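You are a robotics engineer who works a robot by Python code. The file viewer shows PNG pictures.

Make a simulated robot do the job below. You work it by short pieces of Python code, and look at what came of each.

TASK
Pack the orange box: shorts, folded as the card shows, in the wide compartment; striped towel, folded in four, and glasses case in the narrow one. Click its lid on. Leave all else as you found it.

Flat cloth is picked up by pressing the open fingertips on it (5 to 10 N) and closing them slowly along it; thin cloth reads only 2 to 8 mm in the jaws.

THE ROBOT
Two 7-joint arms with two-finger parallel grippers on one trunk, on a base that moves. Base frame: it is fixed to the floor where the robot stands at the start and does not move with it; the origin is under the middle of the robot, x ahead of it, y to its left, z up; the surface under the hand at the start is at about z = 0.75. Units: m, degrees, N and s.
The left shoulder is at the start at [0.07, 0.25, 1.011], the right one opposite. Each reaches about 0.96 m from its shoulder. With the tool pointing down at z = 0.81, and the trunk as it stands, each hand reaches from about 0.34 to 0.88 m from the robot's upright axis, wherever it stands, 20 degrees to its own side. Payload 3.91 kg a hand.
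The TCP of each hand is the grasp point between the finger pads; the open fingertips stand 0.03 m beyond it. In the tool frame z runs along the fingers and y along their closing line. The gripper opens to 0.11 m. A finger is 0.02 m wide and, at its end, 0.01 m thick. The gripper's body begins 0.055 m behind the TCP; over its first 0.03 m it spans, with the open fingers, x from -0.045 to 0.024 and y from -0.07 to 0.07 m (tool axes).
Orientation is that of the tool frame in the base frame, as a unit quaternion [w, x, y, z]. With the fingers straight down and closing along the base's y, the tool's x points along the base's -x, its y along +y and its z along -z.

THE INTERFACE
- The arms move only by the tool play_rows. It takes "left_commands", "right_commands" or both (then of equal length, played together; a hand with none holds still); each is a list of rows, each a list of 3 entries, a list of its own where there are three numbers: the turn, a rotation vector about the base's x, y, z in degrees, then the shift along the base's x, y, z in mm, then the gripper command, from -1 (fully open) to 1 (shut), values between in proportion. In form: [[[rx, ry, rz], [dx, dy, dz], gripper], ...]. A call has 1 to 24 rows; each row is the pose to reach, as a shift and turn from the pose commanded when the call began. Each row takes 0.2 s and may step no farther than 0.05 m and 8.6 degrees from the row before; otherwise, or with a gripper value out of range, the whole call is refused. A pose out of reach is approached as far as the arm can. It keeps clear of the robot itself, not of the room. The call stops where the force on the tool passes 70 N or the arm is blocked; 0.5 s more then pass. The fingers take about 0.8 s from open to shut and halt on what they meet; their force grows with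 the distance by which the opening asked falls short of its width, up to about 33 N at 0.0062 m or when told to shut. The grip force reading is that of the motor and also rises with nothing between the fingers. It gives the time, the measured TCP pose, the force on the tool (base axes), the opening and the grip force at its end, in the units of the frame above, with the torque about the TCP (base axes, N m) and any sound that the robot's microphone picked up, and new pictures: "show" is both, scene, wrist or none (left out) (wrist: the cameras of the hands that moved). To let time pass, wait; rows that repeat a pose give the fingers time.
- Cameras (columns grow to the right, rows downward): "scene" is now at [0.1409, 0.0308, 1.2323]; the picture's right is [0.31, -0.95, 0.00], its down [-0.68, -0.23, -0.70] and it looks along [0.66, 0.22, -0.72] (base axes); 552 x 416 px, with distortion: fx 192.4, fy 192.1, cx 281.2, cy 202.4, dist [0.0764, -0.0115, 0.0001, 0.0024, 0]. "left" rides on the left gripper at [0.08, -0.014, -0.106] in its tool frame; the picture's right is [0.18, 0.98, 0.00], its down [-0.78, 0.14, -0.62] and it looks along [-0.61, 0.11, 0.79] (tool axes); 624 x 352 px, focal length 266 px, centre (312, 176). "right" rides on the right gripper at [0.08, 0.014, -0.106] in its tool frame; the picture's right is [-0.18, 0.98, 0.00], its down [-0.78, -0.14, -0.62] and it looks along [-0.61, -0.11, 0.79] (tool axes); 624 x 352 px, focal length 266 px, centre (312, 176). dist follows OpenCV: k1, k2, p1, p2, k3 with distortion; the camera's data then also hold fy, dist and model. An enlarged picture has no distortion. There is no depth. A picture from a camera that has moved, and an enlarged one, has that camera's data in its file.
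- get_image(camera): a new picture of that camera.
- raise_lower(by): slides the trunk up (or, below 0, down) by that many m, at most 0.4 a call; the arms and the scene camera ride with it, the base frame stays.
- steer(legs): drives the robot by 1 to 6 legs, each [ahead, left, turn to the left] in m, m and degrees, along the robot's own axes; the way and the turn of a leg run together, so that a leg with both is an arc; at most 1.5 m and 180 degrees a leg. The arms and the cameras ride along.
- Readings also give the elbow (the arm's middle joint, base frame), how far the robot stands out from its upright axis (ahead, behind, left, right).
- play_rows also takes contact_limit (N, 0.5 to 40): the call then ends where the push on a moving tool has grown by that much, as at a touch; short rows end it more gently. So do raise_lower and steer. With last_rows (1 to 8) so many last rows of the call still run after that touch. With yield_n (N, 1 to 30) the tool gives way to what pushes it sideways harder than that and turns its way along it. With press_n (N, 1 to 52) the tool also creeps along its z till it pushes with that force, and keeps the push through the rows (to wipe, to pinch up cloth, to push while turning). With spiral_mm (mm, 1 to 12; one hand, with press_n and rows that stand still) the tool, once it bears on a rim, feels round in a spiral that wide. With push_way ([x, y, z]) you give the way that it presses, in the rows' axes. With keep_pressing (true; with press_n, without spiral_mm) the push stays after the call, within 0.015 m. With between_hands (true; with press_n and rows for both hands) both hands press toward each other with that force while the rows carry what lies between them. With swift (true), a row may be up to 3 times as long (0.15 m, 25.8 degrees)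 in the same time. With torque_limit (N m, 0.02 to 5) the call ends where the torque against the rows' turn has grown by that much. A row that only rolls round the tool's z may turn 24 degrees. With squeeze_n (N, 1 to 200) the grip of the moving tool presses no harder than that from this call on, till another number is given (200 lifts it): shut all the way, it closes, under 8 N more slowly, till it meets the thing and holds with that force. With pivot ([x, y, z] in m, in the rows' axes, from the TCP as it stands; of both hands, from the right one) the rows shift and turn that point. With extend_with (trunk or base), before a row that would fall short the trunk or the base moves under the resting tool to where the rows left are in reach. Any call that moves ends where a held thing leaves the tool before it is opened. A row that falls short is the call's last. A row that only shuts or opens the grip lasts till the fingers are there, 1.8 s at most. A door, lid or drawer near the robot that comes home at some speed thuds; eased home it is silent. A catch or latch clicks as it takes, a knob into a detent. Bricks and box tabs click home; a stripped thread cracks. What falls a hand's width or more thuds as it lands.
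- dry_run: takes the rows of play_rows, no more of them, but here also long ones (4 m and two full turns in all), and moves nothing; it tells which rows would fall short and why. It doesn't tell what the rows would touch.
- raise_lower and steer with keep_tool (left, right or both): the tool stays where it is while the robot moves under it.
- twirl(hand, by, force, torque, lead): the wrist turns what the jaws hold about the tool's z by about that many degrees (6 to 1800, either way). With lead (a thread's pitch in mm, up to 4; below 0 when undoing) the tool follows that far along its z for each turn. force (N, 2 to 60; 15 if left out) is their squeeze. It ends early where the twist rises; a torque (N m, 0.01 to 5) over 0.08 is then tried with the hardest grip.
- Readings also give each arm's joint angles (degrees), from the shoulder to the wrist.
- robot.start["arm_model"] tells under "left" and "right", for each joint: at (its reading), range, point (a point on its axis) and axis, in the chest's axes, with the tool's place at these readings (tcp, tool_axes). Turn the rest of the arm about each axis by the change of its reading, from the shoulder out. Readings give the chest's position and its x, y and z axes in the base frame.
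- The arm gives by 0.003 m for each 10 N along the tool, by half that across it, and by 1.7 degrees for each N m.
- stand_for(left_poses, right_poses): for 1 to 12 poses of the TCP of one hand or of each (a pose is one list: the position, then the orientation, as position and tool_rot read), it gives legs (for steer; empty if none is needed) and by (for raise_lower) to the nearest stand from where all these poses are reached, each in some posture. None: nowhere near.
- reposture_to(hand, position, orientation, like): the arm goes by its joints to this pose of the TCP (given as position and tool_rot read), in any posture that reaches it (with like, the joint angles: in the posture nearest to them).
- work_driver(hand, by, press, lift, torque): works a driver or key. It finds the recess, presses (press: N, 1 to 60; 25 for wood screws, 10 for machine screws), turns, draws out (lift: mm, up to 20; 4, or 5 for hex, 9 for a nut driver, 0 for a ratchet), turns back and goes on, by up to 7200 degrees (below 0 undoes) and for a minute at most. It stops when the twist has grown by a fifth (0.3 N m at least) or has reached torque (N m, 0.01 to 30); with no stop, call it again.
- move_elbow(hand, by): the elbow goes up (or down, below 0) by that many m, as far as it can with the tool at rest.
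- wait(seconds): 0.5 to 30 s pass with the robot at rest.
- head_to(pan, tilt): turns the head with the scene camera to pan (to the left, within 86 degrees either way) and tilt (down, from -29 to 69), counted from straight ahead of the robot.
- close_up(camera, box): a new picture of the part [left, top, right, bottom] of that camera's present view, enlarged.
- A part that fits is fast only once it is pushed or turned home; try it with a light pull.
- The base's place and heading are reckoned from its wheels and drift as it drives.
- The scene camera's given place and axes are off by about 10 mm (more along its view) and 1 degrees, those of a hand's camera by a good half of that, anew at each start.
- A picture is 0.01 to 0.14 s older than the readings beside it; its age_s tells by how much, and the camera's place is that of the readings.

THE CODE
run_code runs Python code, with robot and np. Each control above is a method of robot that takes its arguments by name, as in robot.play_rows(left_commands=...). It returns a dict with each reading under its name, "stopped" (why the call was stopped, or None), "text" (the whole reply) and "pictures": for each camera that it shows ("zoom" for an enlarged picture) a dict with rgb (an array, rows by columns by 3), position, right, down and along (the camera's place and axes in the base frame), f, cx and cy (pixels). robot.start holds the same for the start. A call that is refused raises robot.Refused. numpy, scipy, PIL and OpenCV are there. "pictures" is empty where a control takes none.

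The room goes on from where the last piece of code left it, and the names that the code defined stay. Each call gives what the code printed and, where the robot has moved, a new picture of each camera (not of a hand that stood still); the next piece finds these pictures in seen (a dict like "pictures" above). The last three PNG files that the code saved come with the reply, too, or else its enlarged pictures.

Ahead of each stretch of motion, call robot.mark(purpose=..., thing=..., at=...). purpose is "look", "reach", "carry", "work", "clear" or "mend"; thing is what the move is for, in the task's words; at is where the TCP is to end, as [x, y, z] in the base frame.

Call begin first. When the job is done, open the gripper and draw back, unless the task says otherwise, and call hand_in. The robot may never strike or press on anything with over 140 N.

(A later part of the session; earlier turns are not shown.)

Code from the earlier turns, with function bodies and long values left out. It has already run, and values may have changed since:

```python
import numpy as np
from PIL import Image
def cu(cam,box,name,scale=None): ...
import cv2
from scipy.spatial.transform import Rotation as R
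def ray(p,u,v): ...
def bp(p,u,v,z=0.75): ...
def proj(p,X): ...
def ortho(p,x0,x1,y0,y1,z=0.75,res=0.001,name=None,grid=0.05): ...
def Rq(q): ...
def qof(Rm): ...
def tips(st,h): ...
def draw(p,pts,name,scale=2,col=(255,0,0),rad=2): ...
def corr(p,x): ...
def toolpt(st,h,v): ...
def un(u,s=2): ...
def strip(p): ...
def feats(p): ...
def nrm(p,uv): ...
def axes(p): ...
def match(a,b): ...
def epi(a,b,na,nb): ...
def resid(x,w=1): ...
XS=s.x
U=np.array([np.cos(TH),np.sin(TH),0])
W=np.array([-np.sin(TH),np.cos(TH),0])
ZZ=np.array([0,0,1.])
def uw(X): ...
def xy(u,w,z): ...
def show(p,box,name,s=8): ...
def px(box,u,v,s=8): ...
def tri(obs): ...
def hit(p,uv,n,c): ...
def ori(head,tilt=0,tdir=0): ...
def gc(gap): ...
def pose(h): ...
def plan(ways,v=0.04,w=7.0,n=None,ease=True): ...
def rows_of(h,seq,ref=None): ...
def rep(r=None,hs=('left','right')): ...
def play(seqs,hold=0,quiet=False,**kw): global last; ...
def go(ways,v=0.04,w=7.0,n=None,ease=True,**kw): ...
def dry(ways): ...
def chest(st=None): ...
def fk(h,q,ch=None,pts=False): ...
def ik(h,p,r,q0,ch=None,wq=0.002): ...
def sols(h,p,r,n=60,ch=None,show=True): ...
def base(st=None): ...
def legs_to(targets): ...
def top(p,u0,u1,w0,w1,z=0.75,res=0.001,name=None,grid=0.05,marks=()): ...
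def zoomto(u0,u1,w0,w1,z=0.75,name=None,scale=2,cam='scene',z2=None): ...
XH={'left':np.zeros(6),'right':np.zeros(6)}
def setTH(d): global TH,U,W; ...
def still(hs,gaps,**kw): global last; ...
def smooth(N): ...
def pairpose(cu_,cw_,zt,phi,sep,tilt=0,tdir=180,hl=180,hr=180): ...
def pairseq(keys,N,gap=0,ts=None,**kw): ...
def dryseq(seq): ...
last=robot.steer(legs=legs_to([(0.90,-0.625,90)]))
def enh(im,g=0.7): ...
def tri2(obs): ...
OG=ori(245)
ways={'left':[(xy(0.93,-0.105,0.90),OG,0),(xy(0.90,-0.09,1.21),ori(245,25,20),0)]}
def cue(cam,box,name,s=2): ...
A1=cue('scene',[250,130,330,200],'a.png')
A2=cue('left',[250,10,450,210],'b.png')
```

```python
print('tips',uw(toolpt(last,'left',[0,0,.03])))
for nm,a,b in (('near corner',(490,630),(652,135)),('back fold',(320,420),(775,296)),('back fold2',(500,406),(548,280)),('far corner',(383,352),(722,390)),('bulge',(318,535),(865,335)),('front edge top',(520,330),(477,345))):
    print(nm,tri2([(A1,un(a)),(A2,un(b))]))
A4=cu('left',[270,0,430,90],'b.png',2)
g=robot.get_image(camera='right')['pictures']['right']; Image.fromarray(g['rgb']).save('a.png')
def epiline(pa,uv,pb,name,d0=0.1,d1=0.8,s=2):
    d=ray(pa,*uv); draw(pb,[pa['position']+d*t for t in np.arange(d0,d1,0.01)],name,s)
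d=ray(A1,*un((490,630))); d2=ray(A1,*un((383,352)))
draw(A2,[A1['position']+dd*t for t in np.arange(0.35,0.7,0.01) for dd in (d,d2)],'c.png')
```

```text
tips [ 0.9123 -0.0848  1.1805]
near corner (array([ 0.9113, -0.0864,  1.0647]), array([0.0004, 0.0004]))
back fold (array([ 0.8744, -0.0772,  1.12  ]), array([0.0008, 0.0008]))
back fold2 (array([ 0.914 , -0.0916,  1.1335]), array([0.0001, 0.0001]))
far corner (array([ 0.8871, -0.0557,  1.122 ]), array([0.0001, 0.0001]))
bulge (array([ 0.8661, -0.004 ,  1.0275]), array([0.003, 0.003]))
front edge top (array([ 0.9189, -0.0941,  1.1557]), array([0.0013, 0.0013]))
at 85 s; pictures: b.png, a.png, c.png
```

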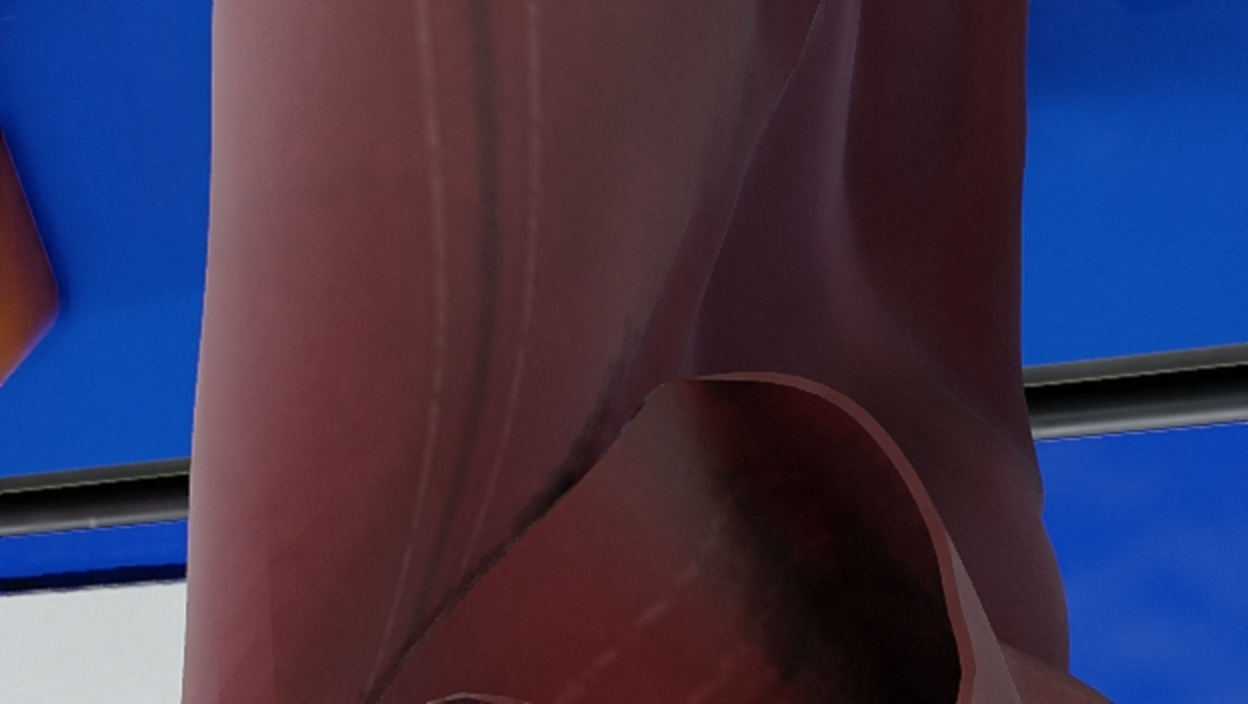

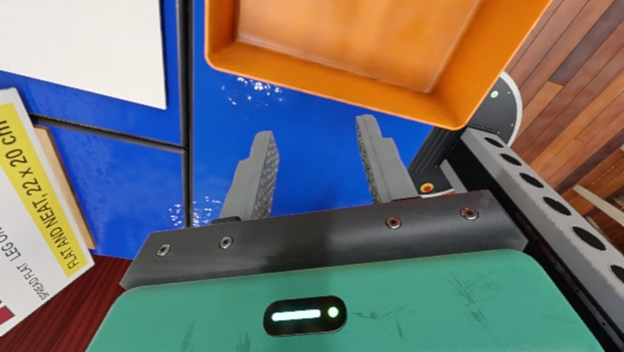

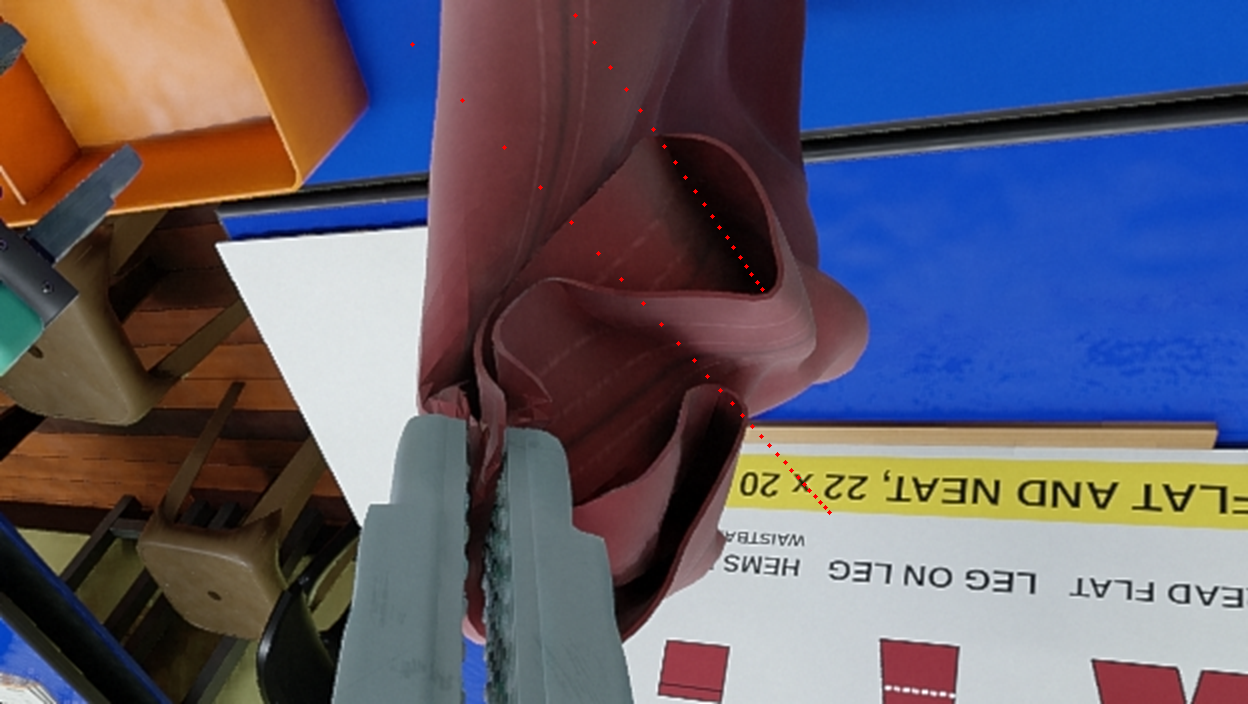

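```python
C=xy(0.9113,-0.0864,1.0647)
def dirv(head,down): return np.cos(np.radians(down))*(np.cos(np.radians(head))*U+np.sin(np.radians(head))*W)-np.sin(np.radians(down))*ZZ
A5=cue('left',[330,35,400,105],'a.png'); A6=cue('scene',[262,155,298,190],'b.png')
for P,nm in ((A5,'a.png'),(A6,'b.png')):
    im=np.array(Image.open(nm))
    for (hd,dn),col in (((90,0),(255,255,0)),((120,0),(0,255,0)),((120,30),(0,255,255)),((150,0),(255,255,255))):
        for u,v in proj(P,[C+dirv(hd,dn)*t for t in (0,.012,.024,.036,.048)]): cv2.circle(im,(int(u*2),int(v*2)),3,col,-1)
    Image.fromarray(im).save(nm)
def orz(z,x):
    z=z/np.linalg.norm(z); x=x-z*(x@z); x/=np.linalg.norm(x); return R.from_matrix(np.array([x,np.cross(z,x),z]).T)
for hd in (110,150,175):
  for s in (-90,90):
    o=orz(dirv(hd,15),dirv(hd+s,0)); q,e,an=ik('right',C+[0,0,.01],o,last['right_joint angles']); J=fk('right',q,pts=True)
    print(hd,s,q.round(0),round(e,3),round(an,1),uw(J[3]).round(2))
```

```text
110 -90 [  81.   32.  -88.  131. -164.   80.  172.] 0.023 7.8 [ 1.35 -0.21  1.15]
110 90 [ 135.   -6. -147.  131. -164.   72.   69.] 0.007 2.4 [ 1.09 -0.26  1.47]
150 -90 [  55.   43.  -64.  124. -135.   32.  115.] 0.0 0.0 [ 1.41 -0.3   1.04]
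150 90 [  89.   46. -104.  124.    4.  -20.  172.] 0.0 0.0 [ 1.42 -0.26  1.2 ]
175 -90 [ 51.  39. -53. 112. -77.  42.  52.] 0.0 0.0 [ 1.39 -0.3   1.01]
175 90 [  96.   44. -110.  112.    1.   16.  172.] 0.0 0.0 [ 1.42 -0.25  1.23]
at 85 s; pictures: a.png, b.png
```

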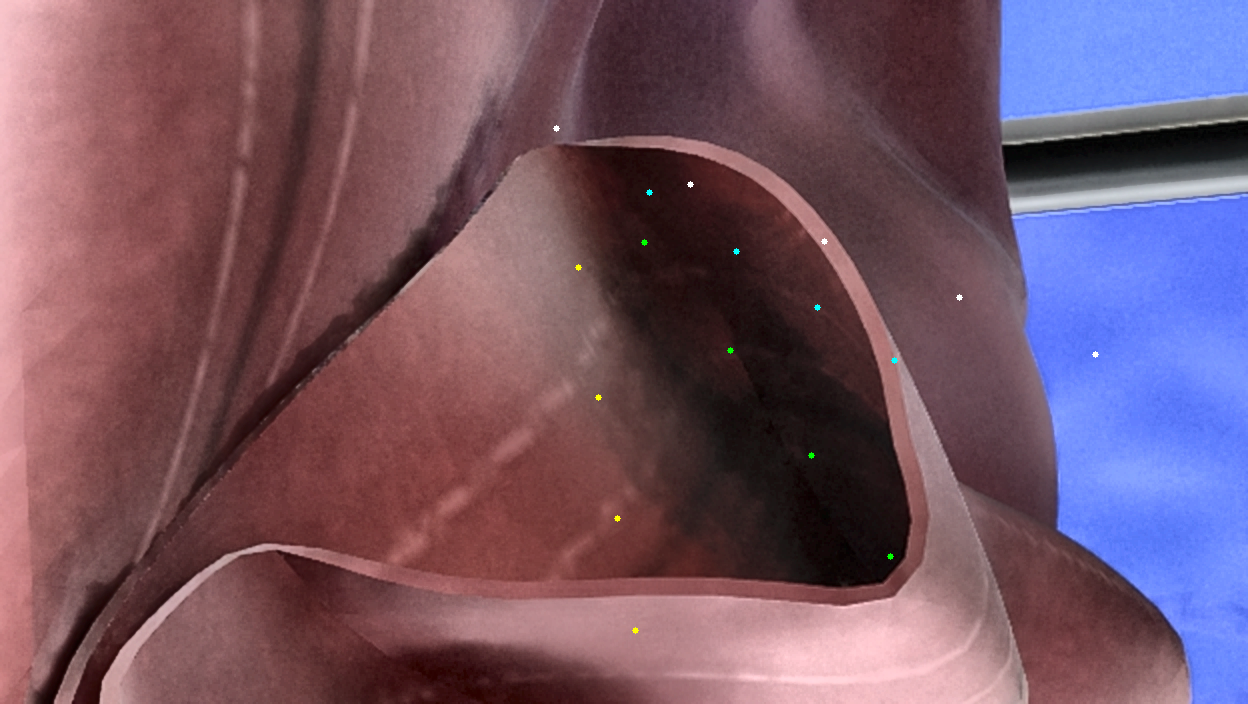

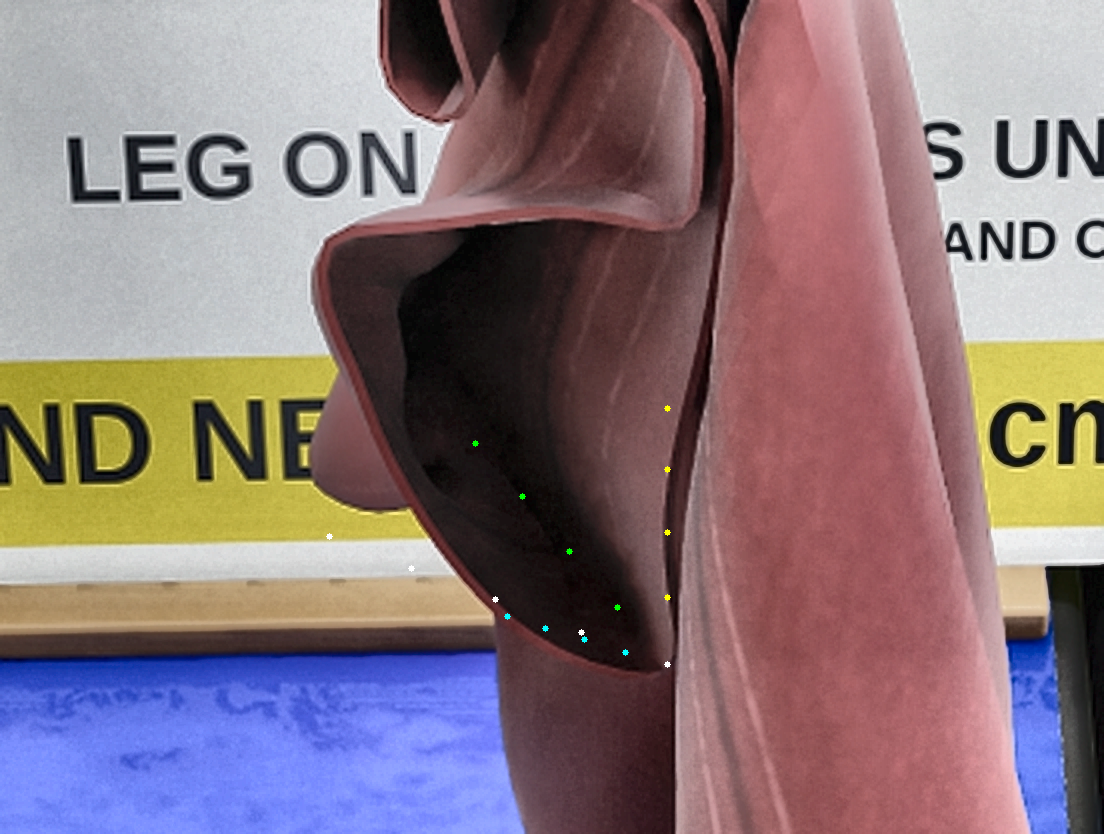

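```python
T=toolpt(last,'left',[0,0,.03]); pl,ol=pose('left')
ol2=R.from_rotvec(ZZ*np.radians(55))*ol
ol2=ori(301,25,45)
pl2=T-ol2.apply([0,0,.03])
oR=orz(dirv(175,12),dirv(85,0))
Cn=T+R.from_rotvec(ZZ*np.radians(55)).apply(C-T)
pre=Cn+[0,0,.008]-dirv(175,12)*0.10
ways={'left':[(pl2,ol2,0)],'right':[(pre,oR,0.05)]}
dry(ways)
robot.mark(purpose='reach',thing='shorts',at=Cn.tolist())
go(ways,w=6)
B1=cue('scene',[250,130,340,205],'a.png'); B2=cue('left',[230,0,470,200],'b.png'); B3=cue('right',[170,20,450,220],'c.png')
```

```text
every row is in reach
t 89.6 stopped None base [1.014, -0.4092, 103.2] chest z 1.208
  left uwz [ 0.9027 -0.0938  1.2072] xhead 302.3 z [ 0.3   0.3  -0.91] F [-1.3  0.2 -0.8] gap 0.0048 gf 33.2 q [89.3, 21.5, -61.8, 108.7, 81.7, -97.7, 114.7] elb [ 0.52 -0.18  1.21]
  right uwz [ 1.0104 -0.0955  1.0934] xhead 84.5 z [-0.97  0.09 -0.21] F [ 0.6 -0.  -0.3] gap 0.0503 gf 0.0 q [54.0, 56.3, -56.8, 115.1, -49.7, 38.8, 32.5] elb [ 1.47 -0.36  1.08]
  > left joints allow a turn about the tool's z of: [280.0, -60.0]
  > right joints allow a turn about the tool's z of: [220.0, -220.0]
at 90 s; pictures: scene, right, left, a.png, b.png, c.png
```

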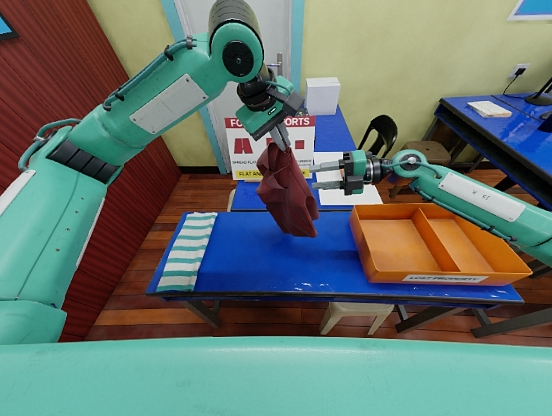

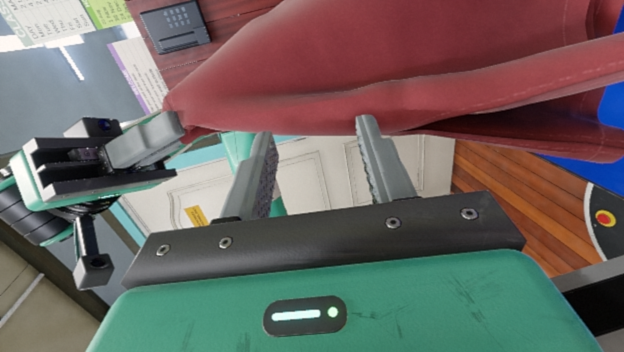

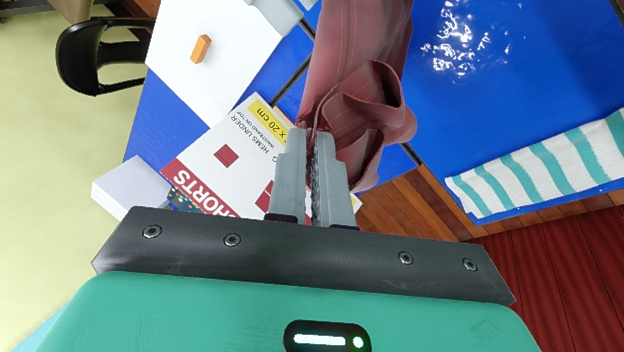

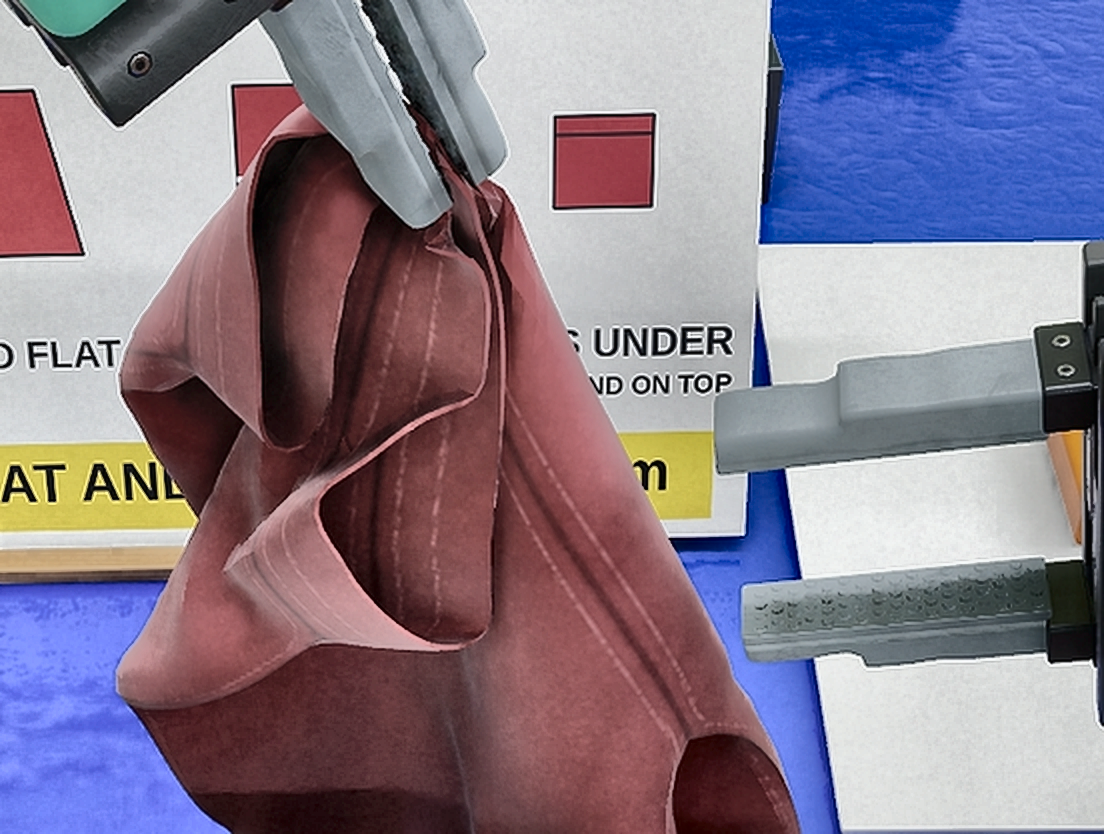

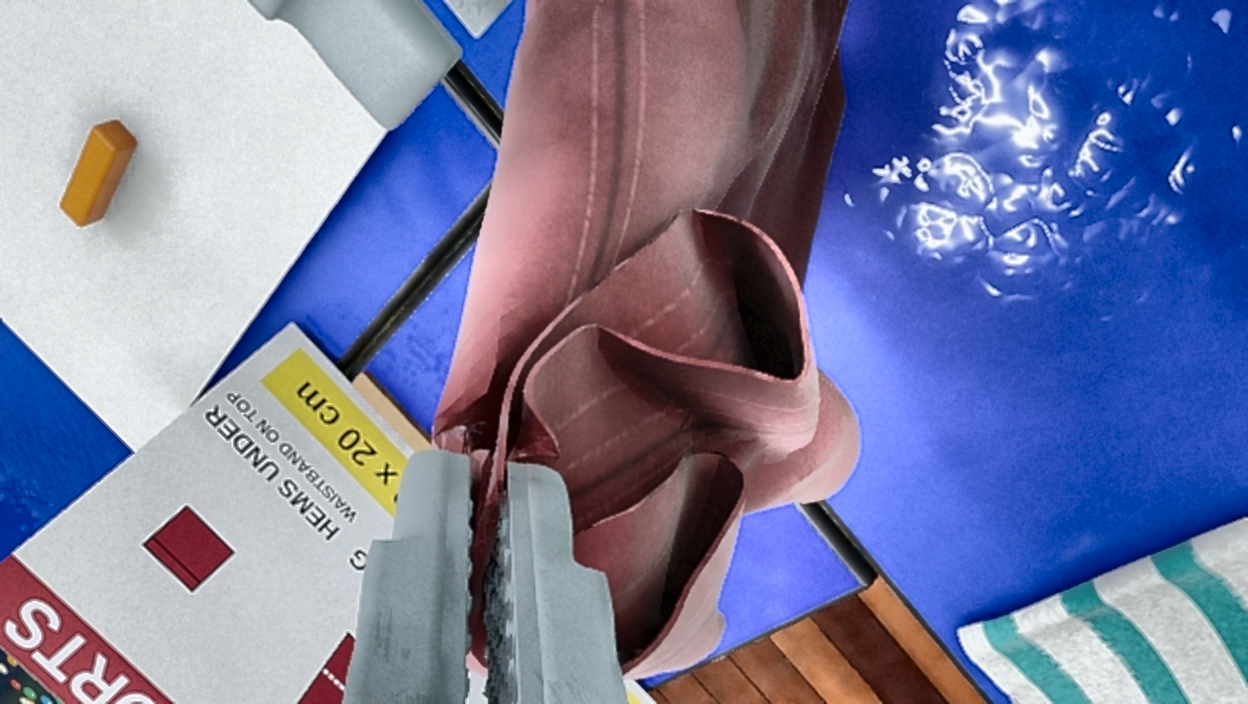

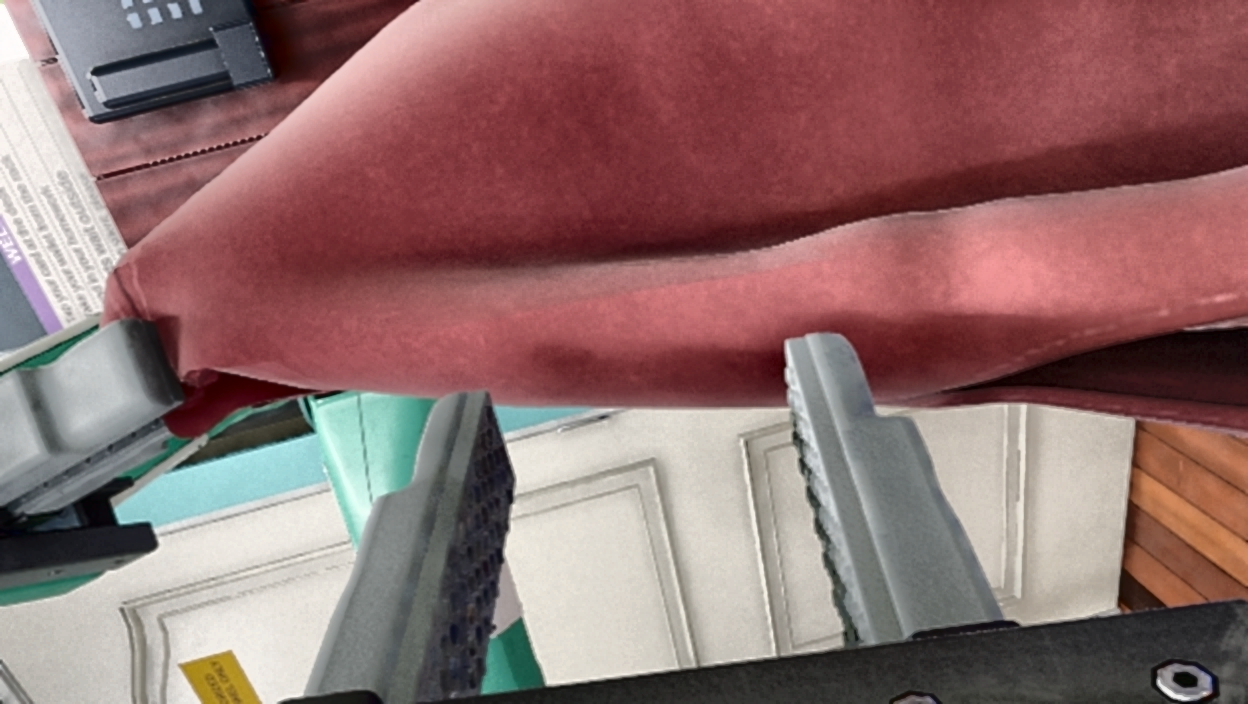

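```python
LP={}
for nm,a,b in (('corner',(482,636),(695,210)),('back fold',(320,488),(800,378)),('back fold2',(478,395),(597,326)),('far corner',(297,450),(722,454)),('crotch',(705,735),None),('seam mid',(560,500),None)):
    if b: LP[nm]=tri([(B1,un(a)),(B2,un(b))]); print(nm,tri2([(B1,un(a)),(B2,un(b))]))
print('right tips',uw(toolpt(last,'right',[0,0,.03])))
def fingerbox(p,o,gap):
    out=[]
    for s in (-1,1):
        for z in np.arange(0.03,-0.03,-0.01):
            for dx in (-.01,.01): out.append(p+o.apply([dx,s*gap/2,z]))
    return np.array(out)
def over(P,nm,pts,col=(255,255,0)):
    im=np.array(Image.open(nm)); s=im.shape[1]/P['rgb'].shape[1]
    for u,v in proj(P,pts):
        if abs(u)<5000 and abs(v)<5000: cv2.circle(im,(int((u+.5)*s),int((v+.5)*s)),3,col,-1)
    Image.fromarray(im).save(nm)
for P,nm in ((B1,'a.png'),(B2,'b.png')):
    over(P,nm,tips(last,'right'),(0,255,0))
    for (hd,dn),col in (((175,0),(255,255,0)),((160,0),(0,255,255)),((190,0),(255,255,255))):
        over(P,nm,[LP['corner']+dirv(hd,dn)*t for t in (0,.012,.024,.036)],col)
```

```text
corner (array([ 0.9218, -0.097 ,  1.056 ]), array([0.0003, 0.0003]))
back fold (array([ 0.885 , -0.1155,  1.1199]), array([0.0007, 0.0007]))
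back fold2 (array([ 0.9201, -0.0966,  1.1312]), array([0.0002, 0.0002]))
far corner (array([ 0.878 , -0.0857,  1.107 ]), array([0.0009, 0.0009]))
right tips [ 0.9812 -0.0927  1.0872]
at 90 s; pictures: a.png, b.png
```

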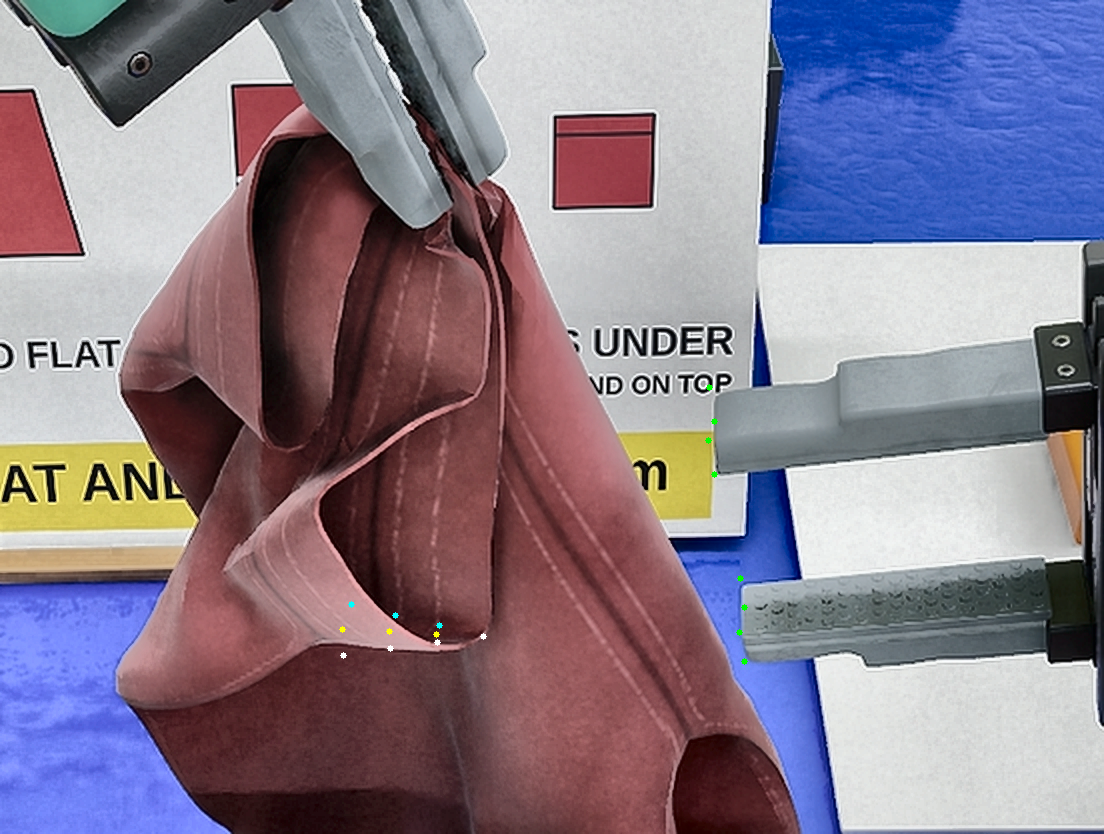

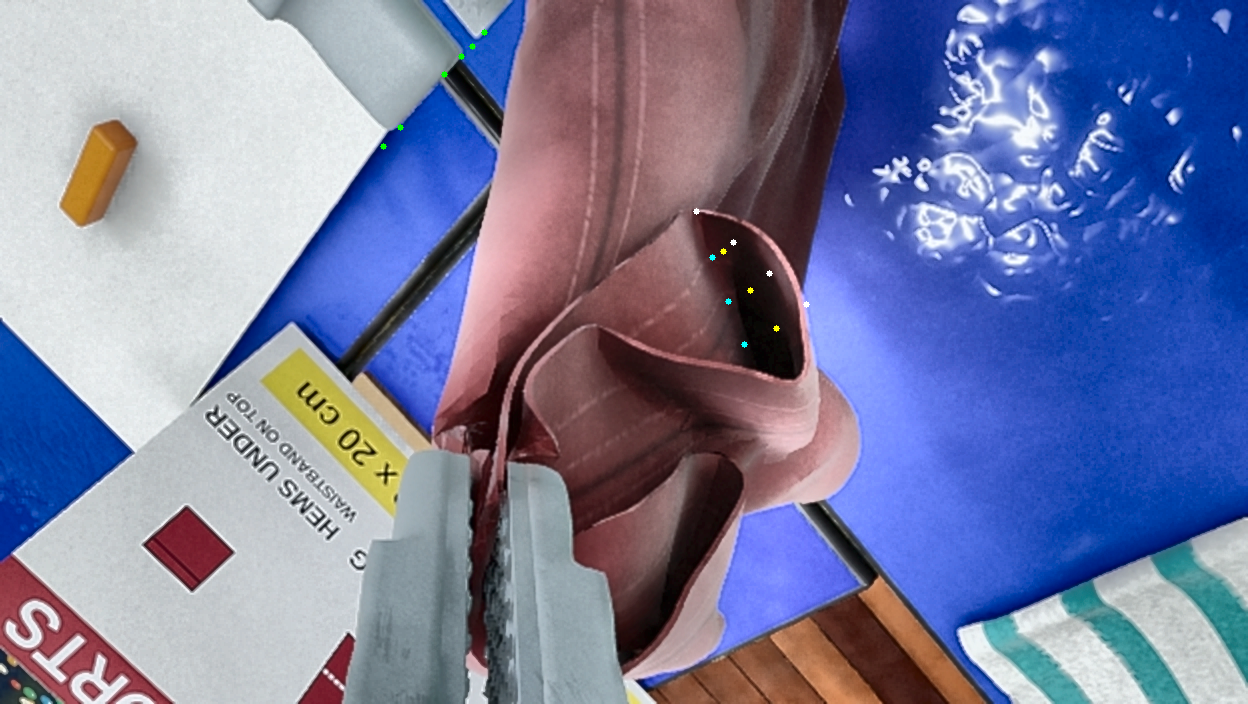

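```python
d=dirv(158,10); oR=orz(d,dirv(68,0)); tipT=xy(0.896,-0.102,1.058)
robot.mark(purpose='reach',thing='shorts',at=(tipT-d*.03).tolist())
go({'right':[(tipT-d*.08,oR,0.06),(tipT-d*.03,oR,0.06)]},v=0.015,w=5)
B1=cue('scene',[250,130,340,205],'a.png'); B2=cue('left',[230,0,470,200],'b.png')
```

```text
t 92.4 stopped None base [1.014, -0.4092, 103.2] chest z 1.208
  right uwz [ 0.9231 -0.1127  1.0635] xhead 68.4 z [-0.92  0.36 -0.17] F [ 0.7 -0.3  0.3] gap 0.0603 gf 0.0 q [57.5, 49.6, -71.3, 125.2, -121.3, 16.3, 100.6] elb [ 1.44 -0.32  1.07]
  > right joints allow a turn about the tool's z of: [120.0, -320.0]
at 94 s; pictures: scene, right, a.png, b.png
```

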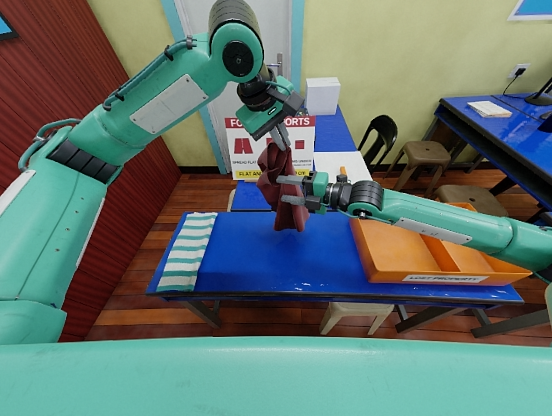

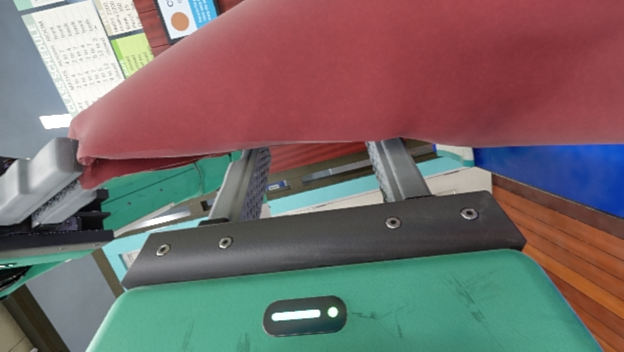

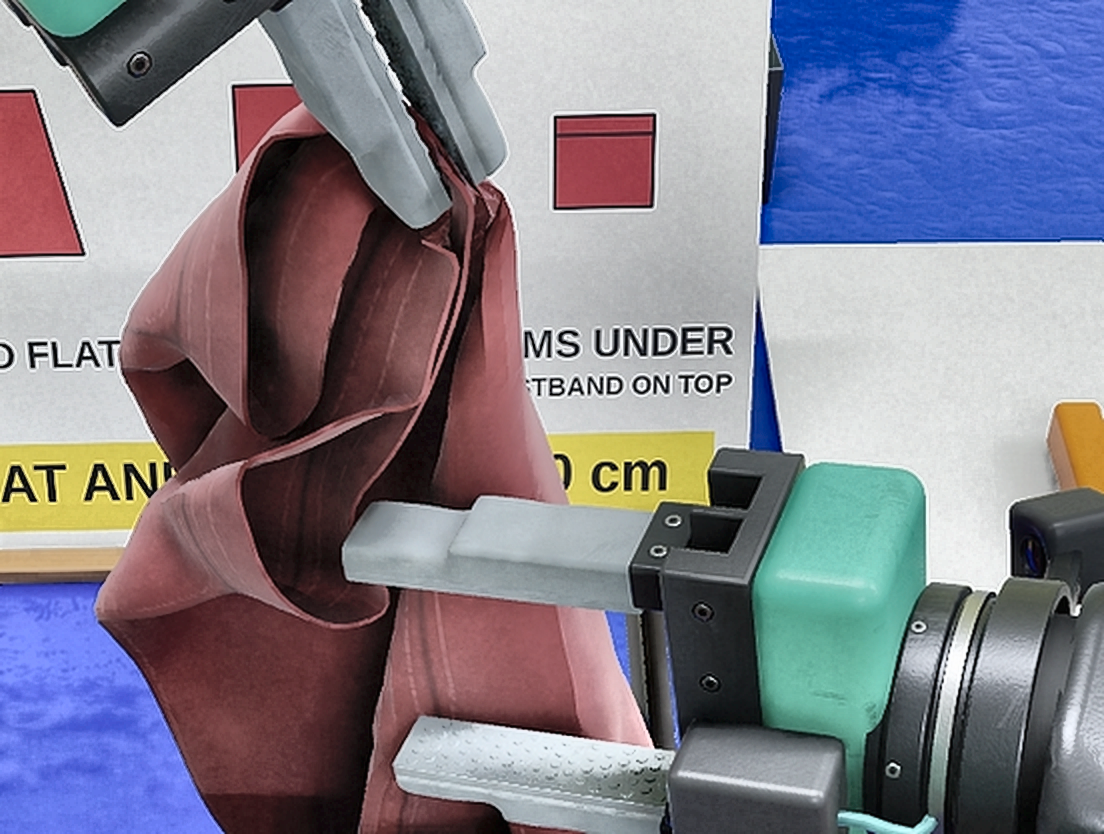

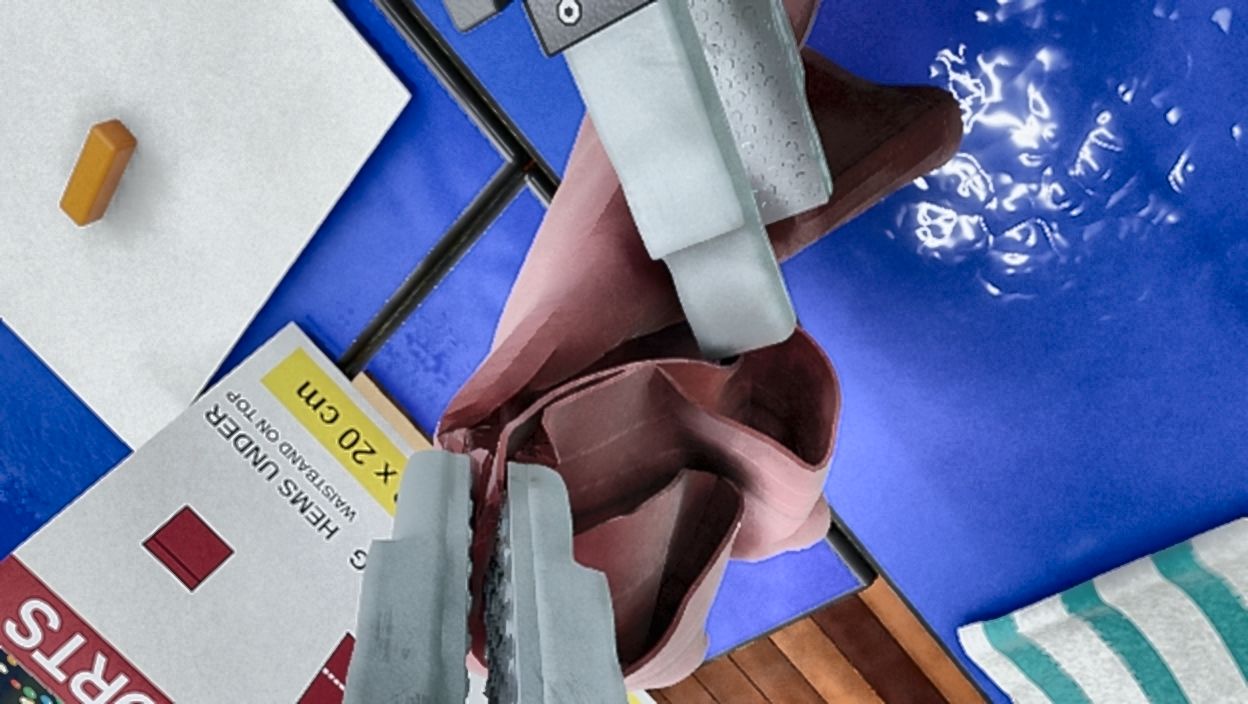

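```python
robot.mark(purpose='mend',thing='shorts',at=xy(0.95,-0.125,1.065).tolist())
d=dirv(168,10); oR=orz(d,dirv(78,0)); tipT=xy(0.920,-0.121,1.062)
go({'right':[(tipT-d*.03,oR,0.055)]},n=4)
B1=cue('scene',[250,130,340,205],'a.png'); B2=cue('left',[230,0,470,200],'b.png')
```

```text
t 97.1 stopped None base [1.014, -0.4092, 103.2] chest z 1.209
  right uwz [ 0.9495 -0.1268  1.0676] xhead 77.6 z [-0.96  0.21 -0.17] F [ 0.3 -0.3 -0.4] gap 0.0559 gf 0.1 q [103.6, 50.2, -124.9, 123.5, -115.3, -15.9, 106.9] elb [ 1.44 -0.29  1.26]
  > right joints allow a turn about the tool's z of: [70.0, -320.0]
at 99 s; pictures: scene, right, a.png, b.png
```

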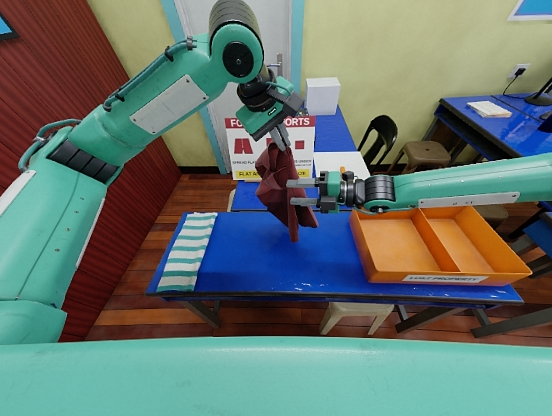

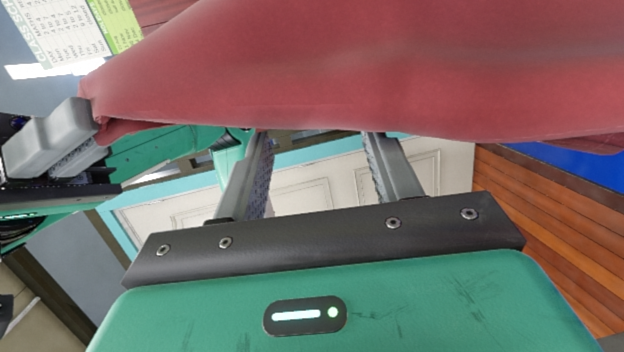

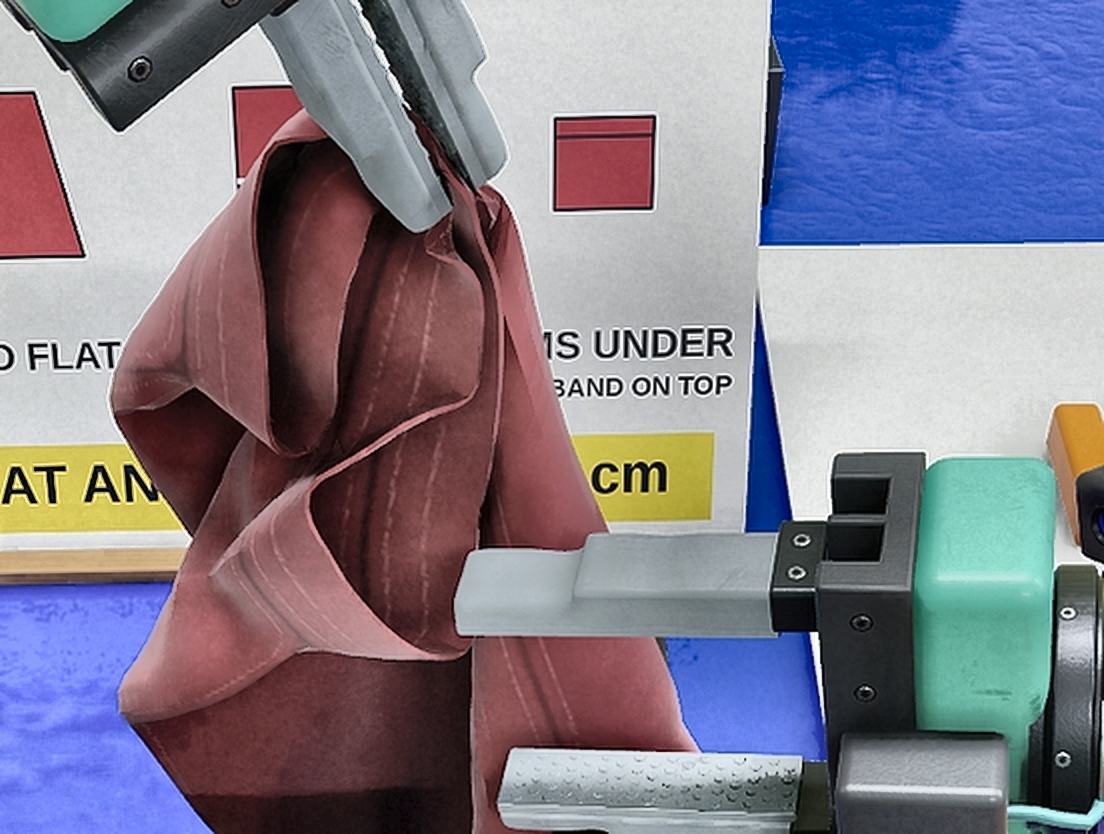

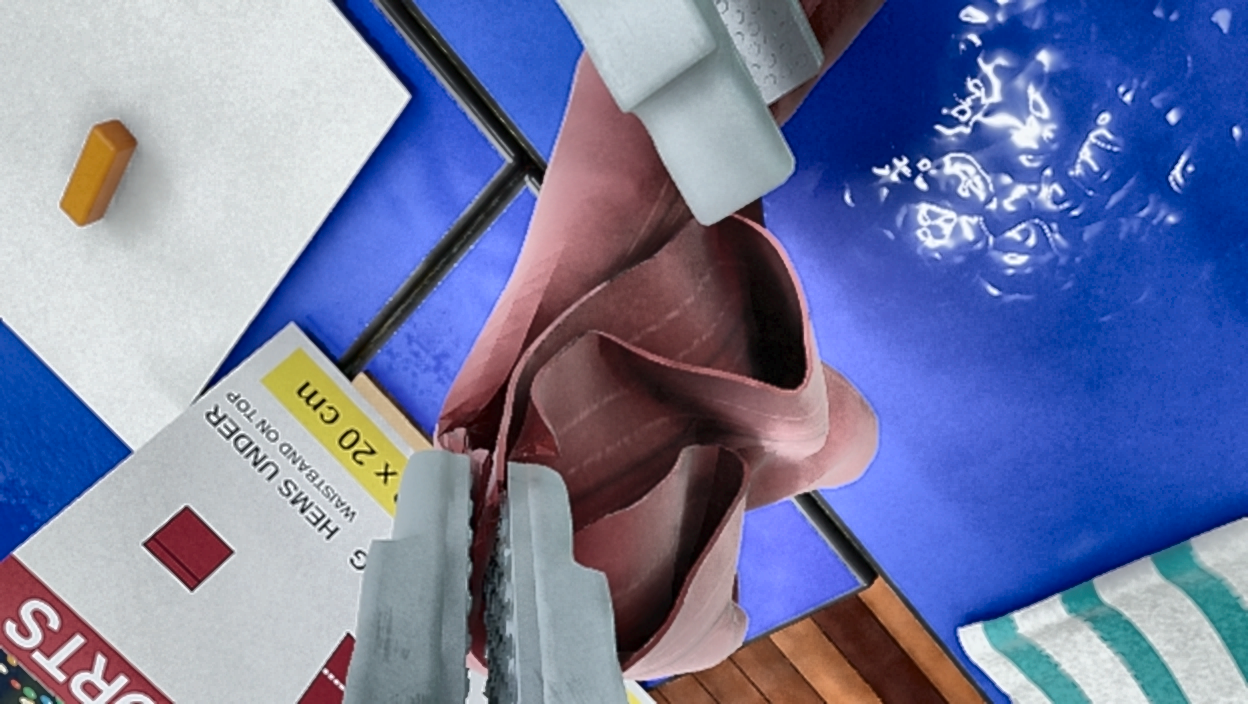

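```python
for nm,a,b in (('corner',(468,648),(715,212)),('back fold',(311,484),(802,388)),('back fold2',(476,397),(593,331)),('finger far top corner',(470,550),(703,224)),('finger near top corner',(457,600),(793,172))):
    print(nm,tri2([(B1,un(a)),(B2,un(b))]))
print(np.array([uw(t) for t in tips(last,'right')]))
def curve3(pa,A,pb,Bc):
    Bd=np.vstack([np.linspace(Bc[i],Bc[i+1],30) for i in range(len(Bc)-1)])
    for a in A:
        best=min((tri2([(pa,un(a)),(pb,un(b))]) for b in Bd),key=lambda t:t[1].sum()); print('  ',a,best)
print('front edge'); curve3(B1,[(499,380),(492,460),(480,520)],B2,[(520,370),(560,315),(610,278),(650,258),(700,222)])
print('back edge'); curve3(B1,[(440,657),(400,645),(360,615),(330,560),(313,510)],B2,[(715,212),(745,217),(775,240),(795,275),(806,320),(808,370)])
```

```text
corner (array([ 0.9179, -0.1005,  1.0564]), array([0.0002, 0.0002]))
back fold (array([ 0.8831, -0.1153,  1.1219]), array([0.0009, 0.0009]))
back fold2 (array([ 0.9196, -0.0948,  1.1304]), array([0.0002, 0.0002]))
finger far top corner (array([ 0.9187, -0.1125,  1.0995]), array([0.0005, 0.0005]))
finger near top corner (array([ 0.915 , -0.1325,  1.1021]), array([0., 0.]))
[[ 0.9138 -0.1293  1.0899]
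 [ 0.918  -0.1098  1.09  ]
 [ 0.9163 -0.1094  1.0998]
 [ 0.9121 -0.1289  1.0997]
 [ 0.9233 -0.1312  1.0348]
 [ 0.9276 -0.1117  1.0349]
 [ 0.9293 -0.112   1.0251]
 [ 0.925  -0.1315  1.025 ]]
front edge
   (499, 380) (array([ 0.9252, -0.0841,  1.1271]), array([0., 0.]))
   (492, 460) (array([ 0.9246, -0.0475,  1.0739]), array([0., 0.]))
   (480, 520) (array([ 0.9205, -0.1124,  1.1087]), array([0., 0.]))
back edge
   (440, 657) (array([ 0.9106, -0.1066,  1.0593]), array([0., 0.]))
   (400, 645) (array([ 0.901 , -0.1102,  1.067 ]), array([0., 0.]))
   (360, 615) (array([ 0.8915, -0.1107,  1.0776]), array([0., 0.]))
   (330, 560) (array([ 0.8851, -0.1119,  1.0965]), array([0., 0.]))
   (313, 510) (array([ 0.8834, -0.1154,  1.1143]), array([0.0012, 0.0012]))
at 99 s; pictures: none, as the robot has not moved
```

```python
p,o=pose('right')
robot.mark(purpose='reach',thing='shorts',at=(p+xy(-0.022,0.015,-0.004)).tolist())
go({'right':[(p+xy(-0.012,0.006,-0.002),o,0.05),(p+xy(-0.022,0.015,-0.004),o,0.05)]},n=5)
B1=cue('scene',[250,130,340,205],'a.png'); B2=cue('left',[230,0,470,200],'b.png')
```

```text
t 100.7 stopped None base [1.014, -0.4092, 103.2] chest z 1.209
  right uwz [ 0.9273 -0.1117  1.0635] xhead 77.7 z [-0.96  0.21 -0.17] F [ 0.3 -0.3 -0.3] gap 0.0511 gf 0.0 q [100.6, 46.7, -121.5, 120.5, -112.5, -14.7, 104.9] elb [ 1.43 -0.27  1.25]
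  > right joints allow a turn about the tool's z of: [70.0, -320.0]
at 103 s; pictures: scene, right, a.png, b.png
```

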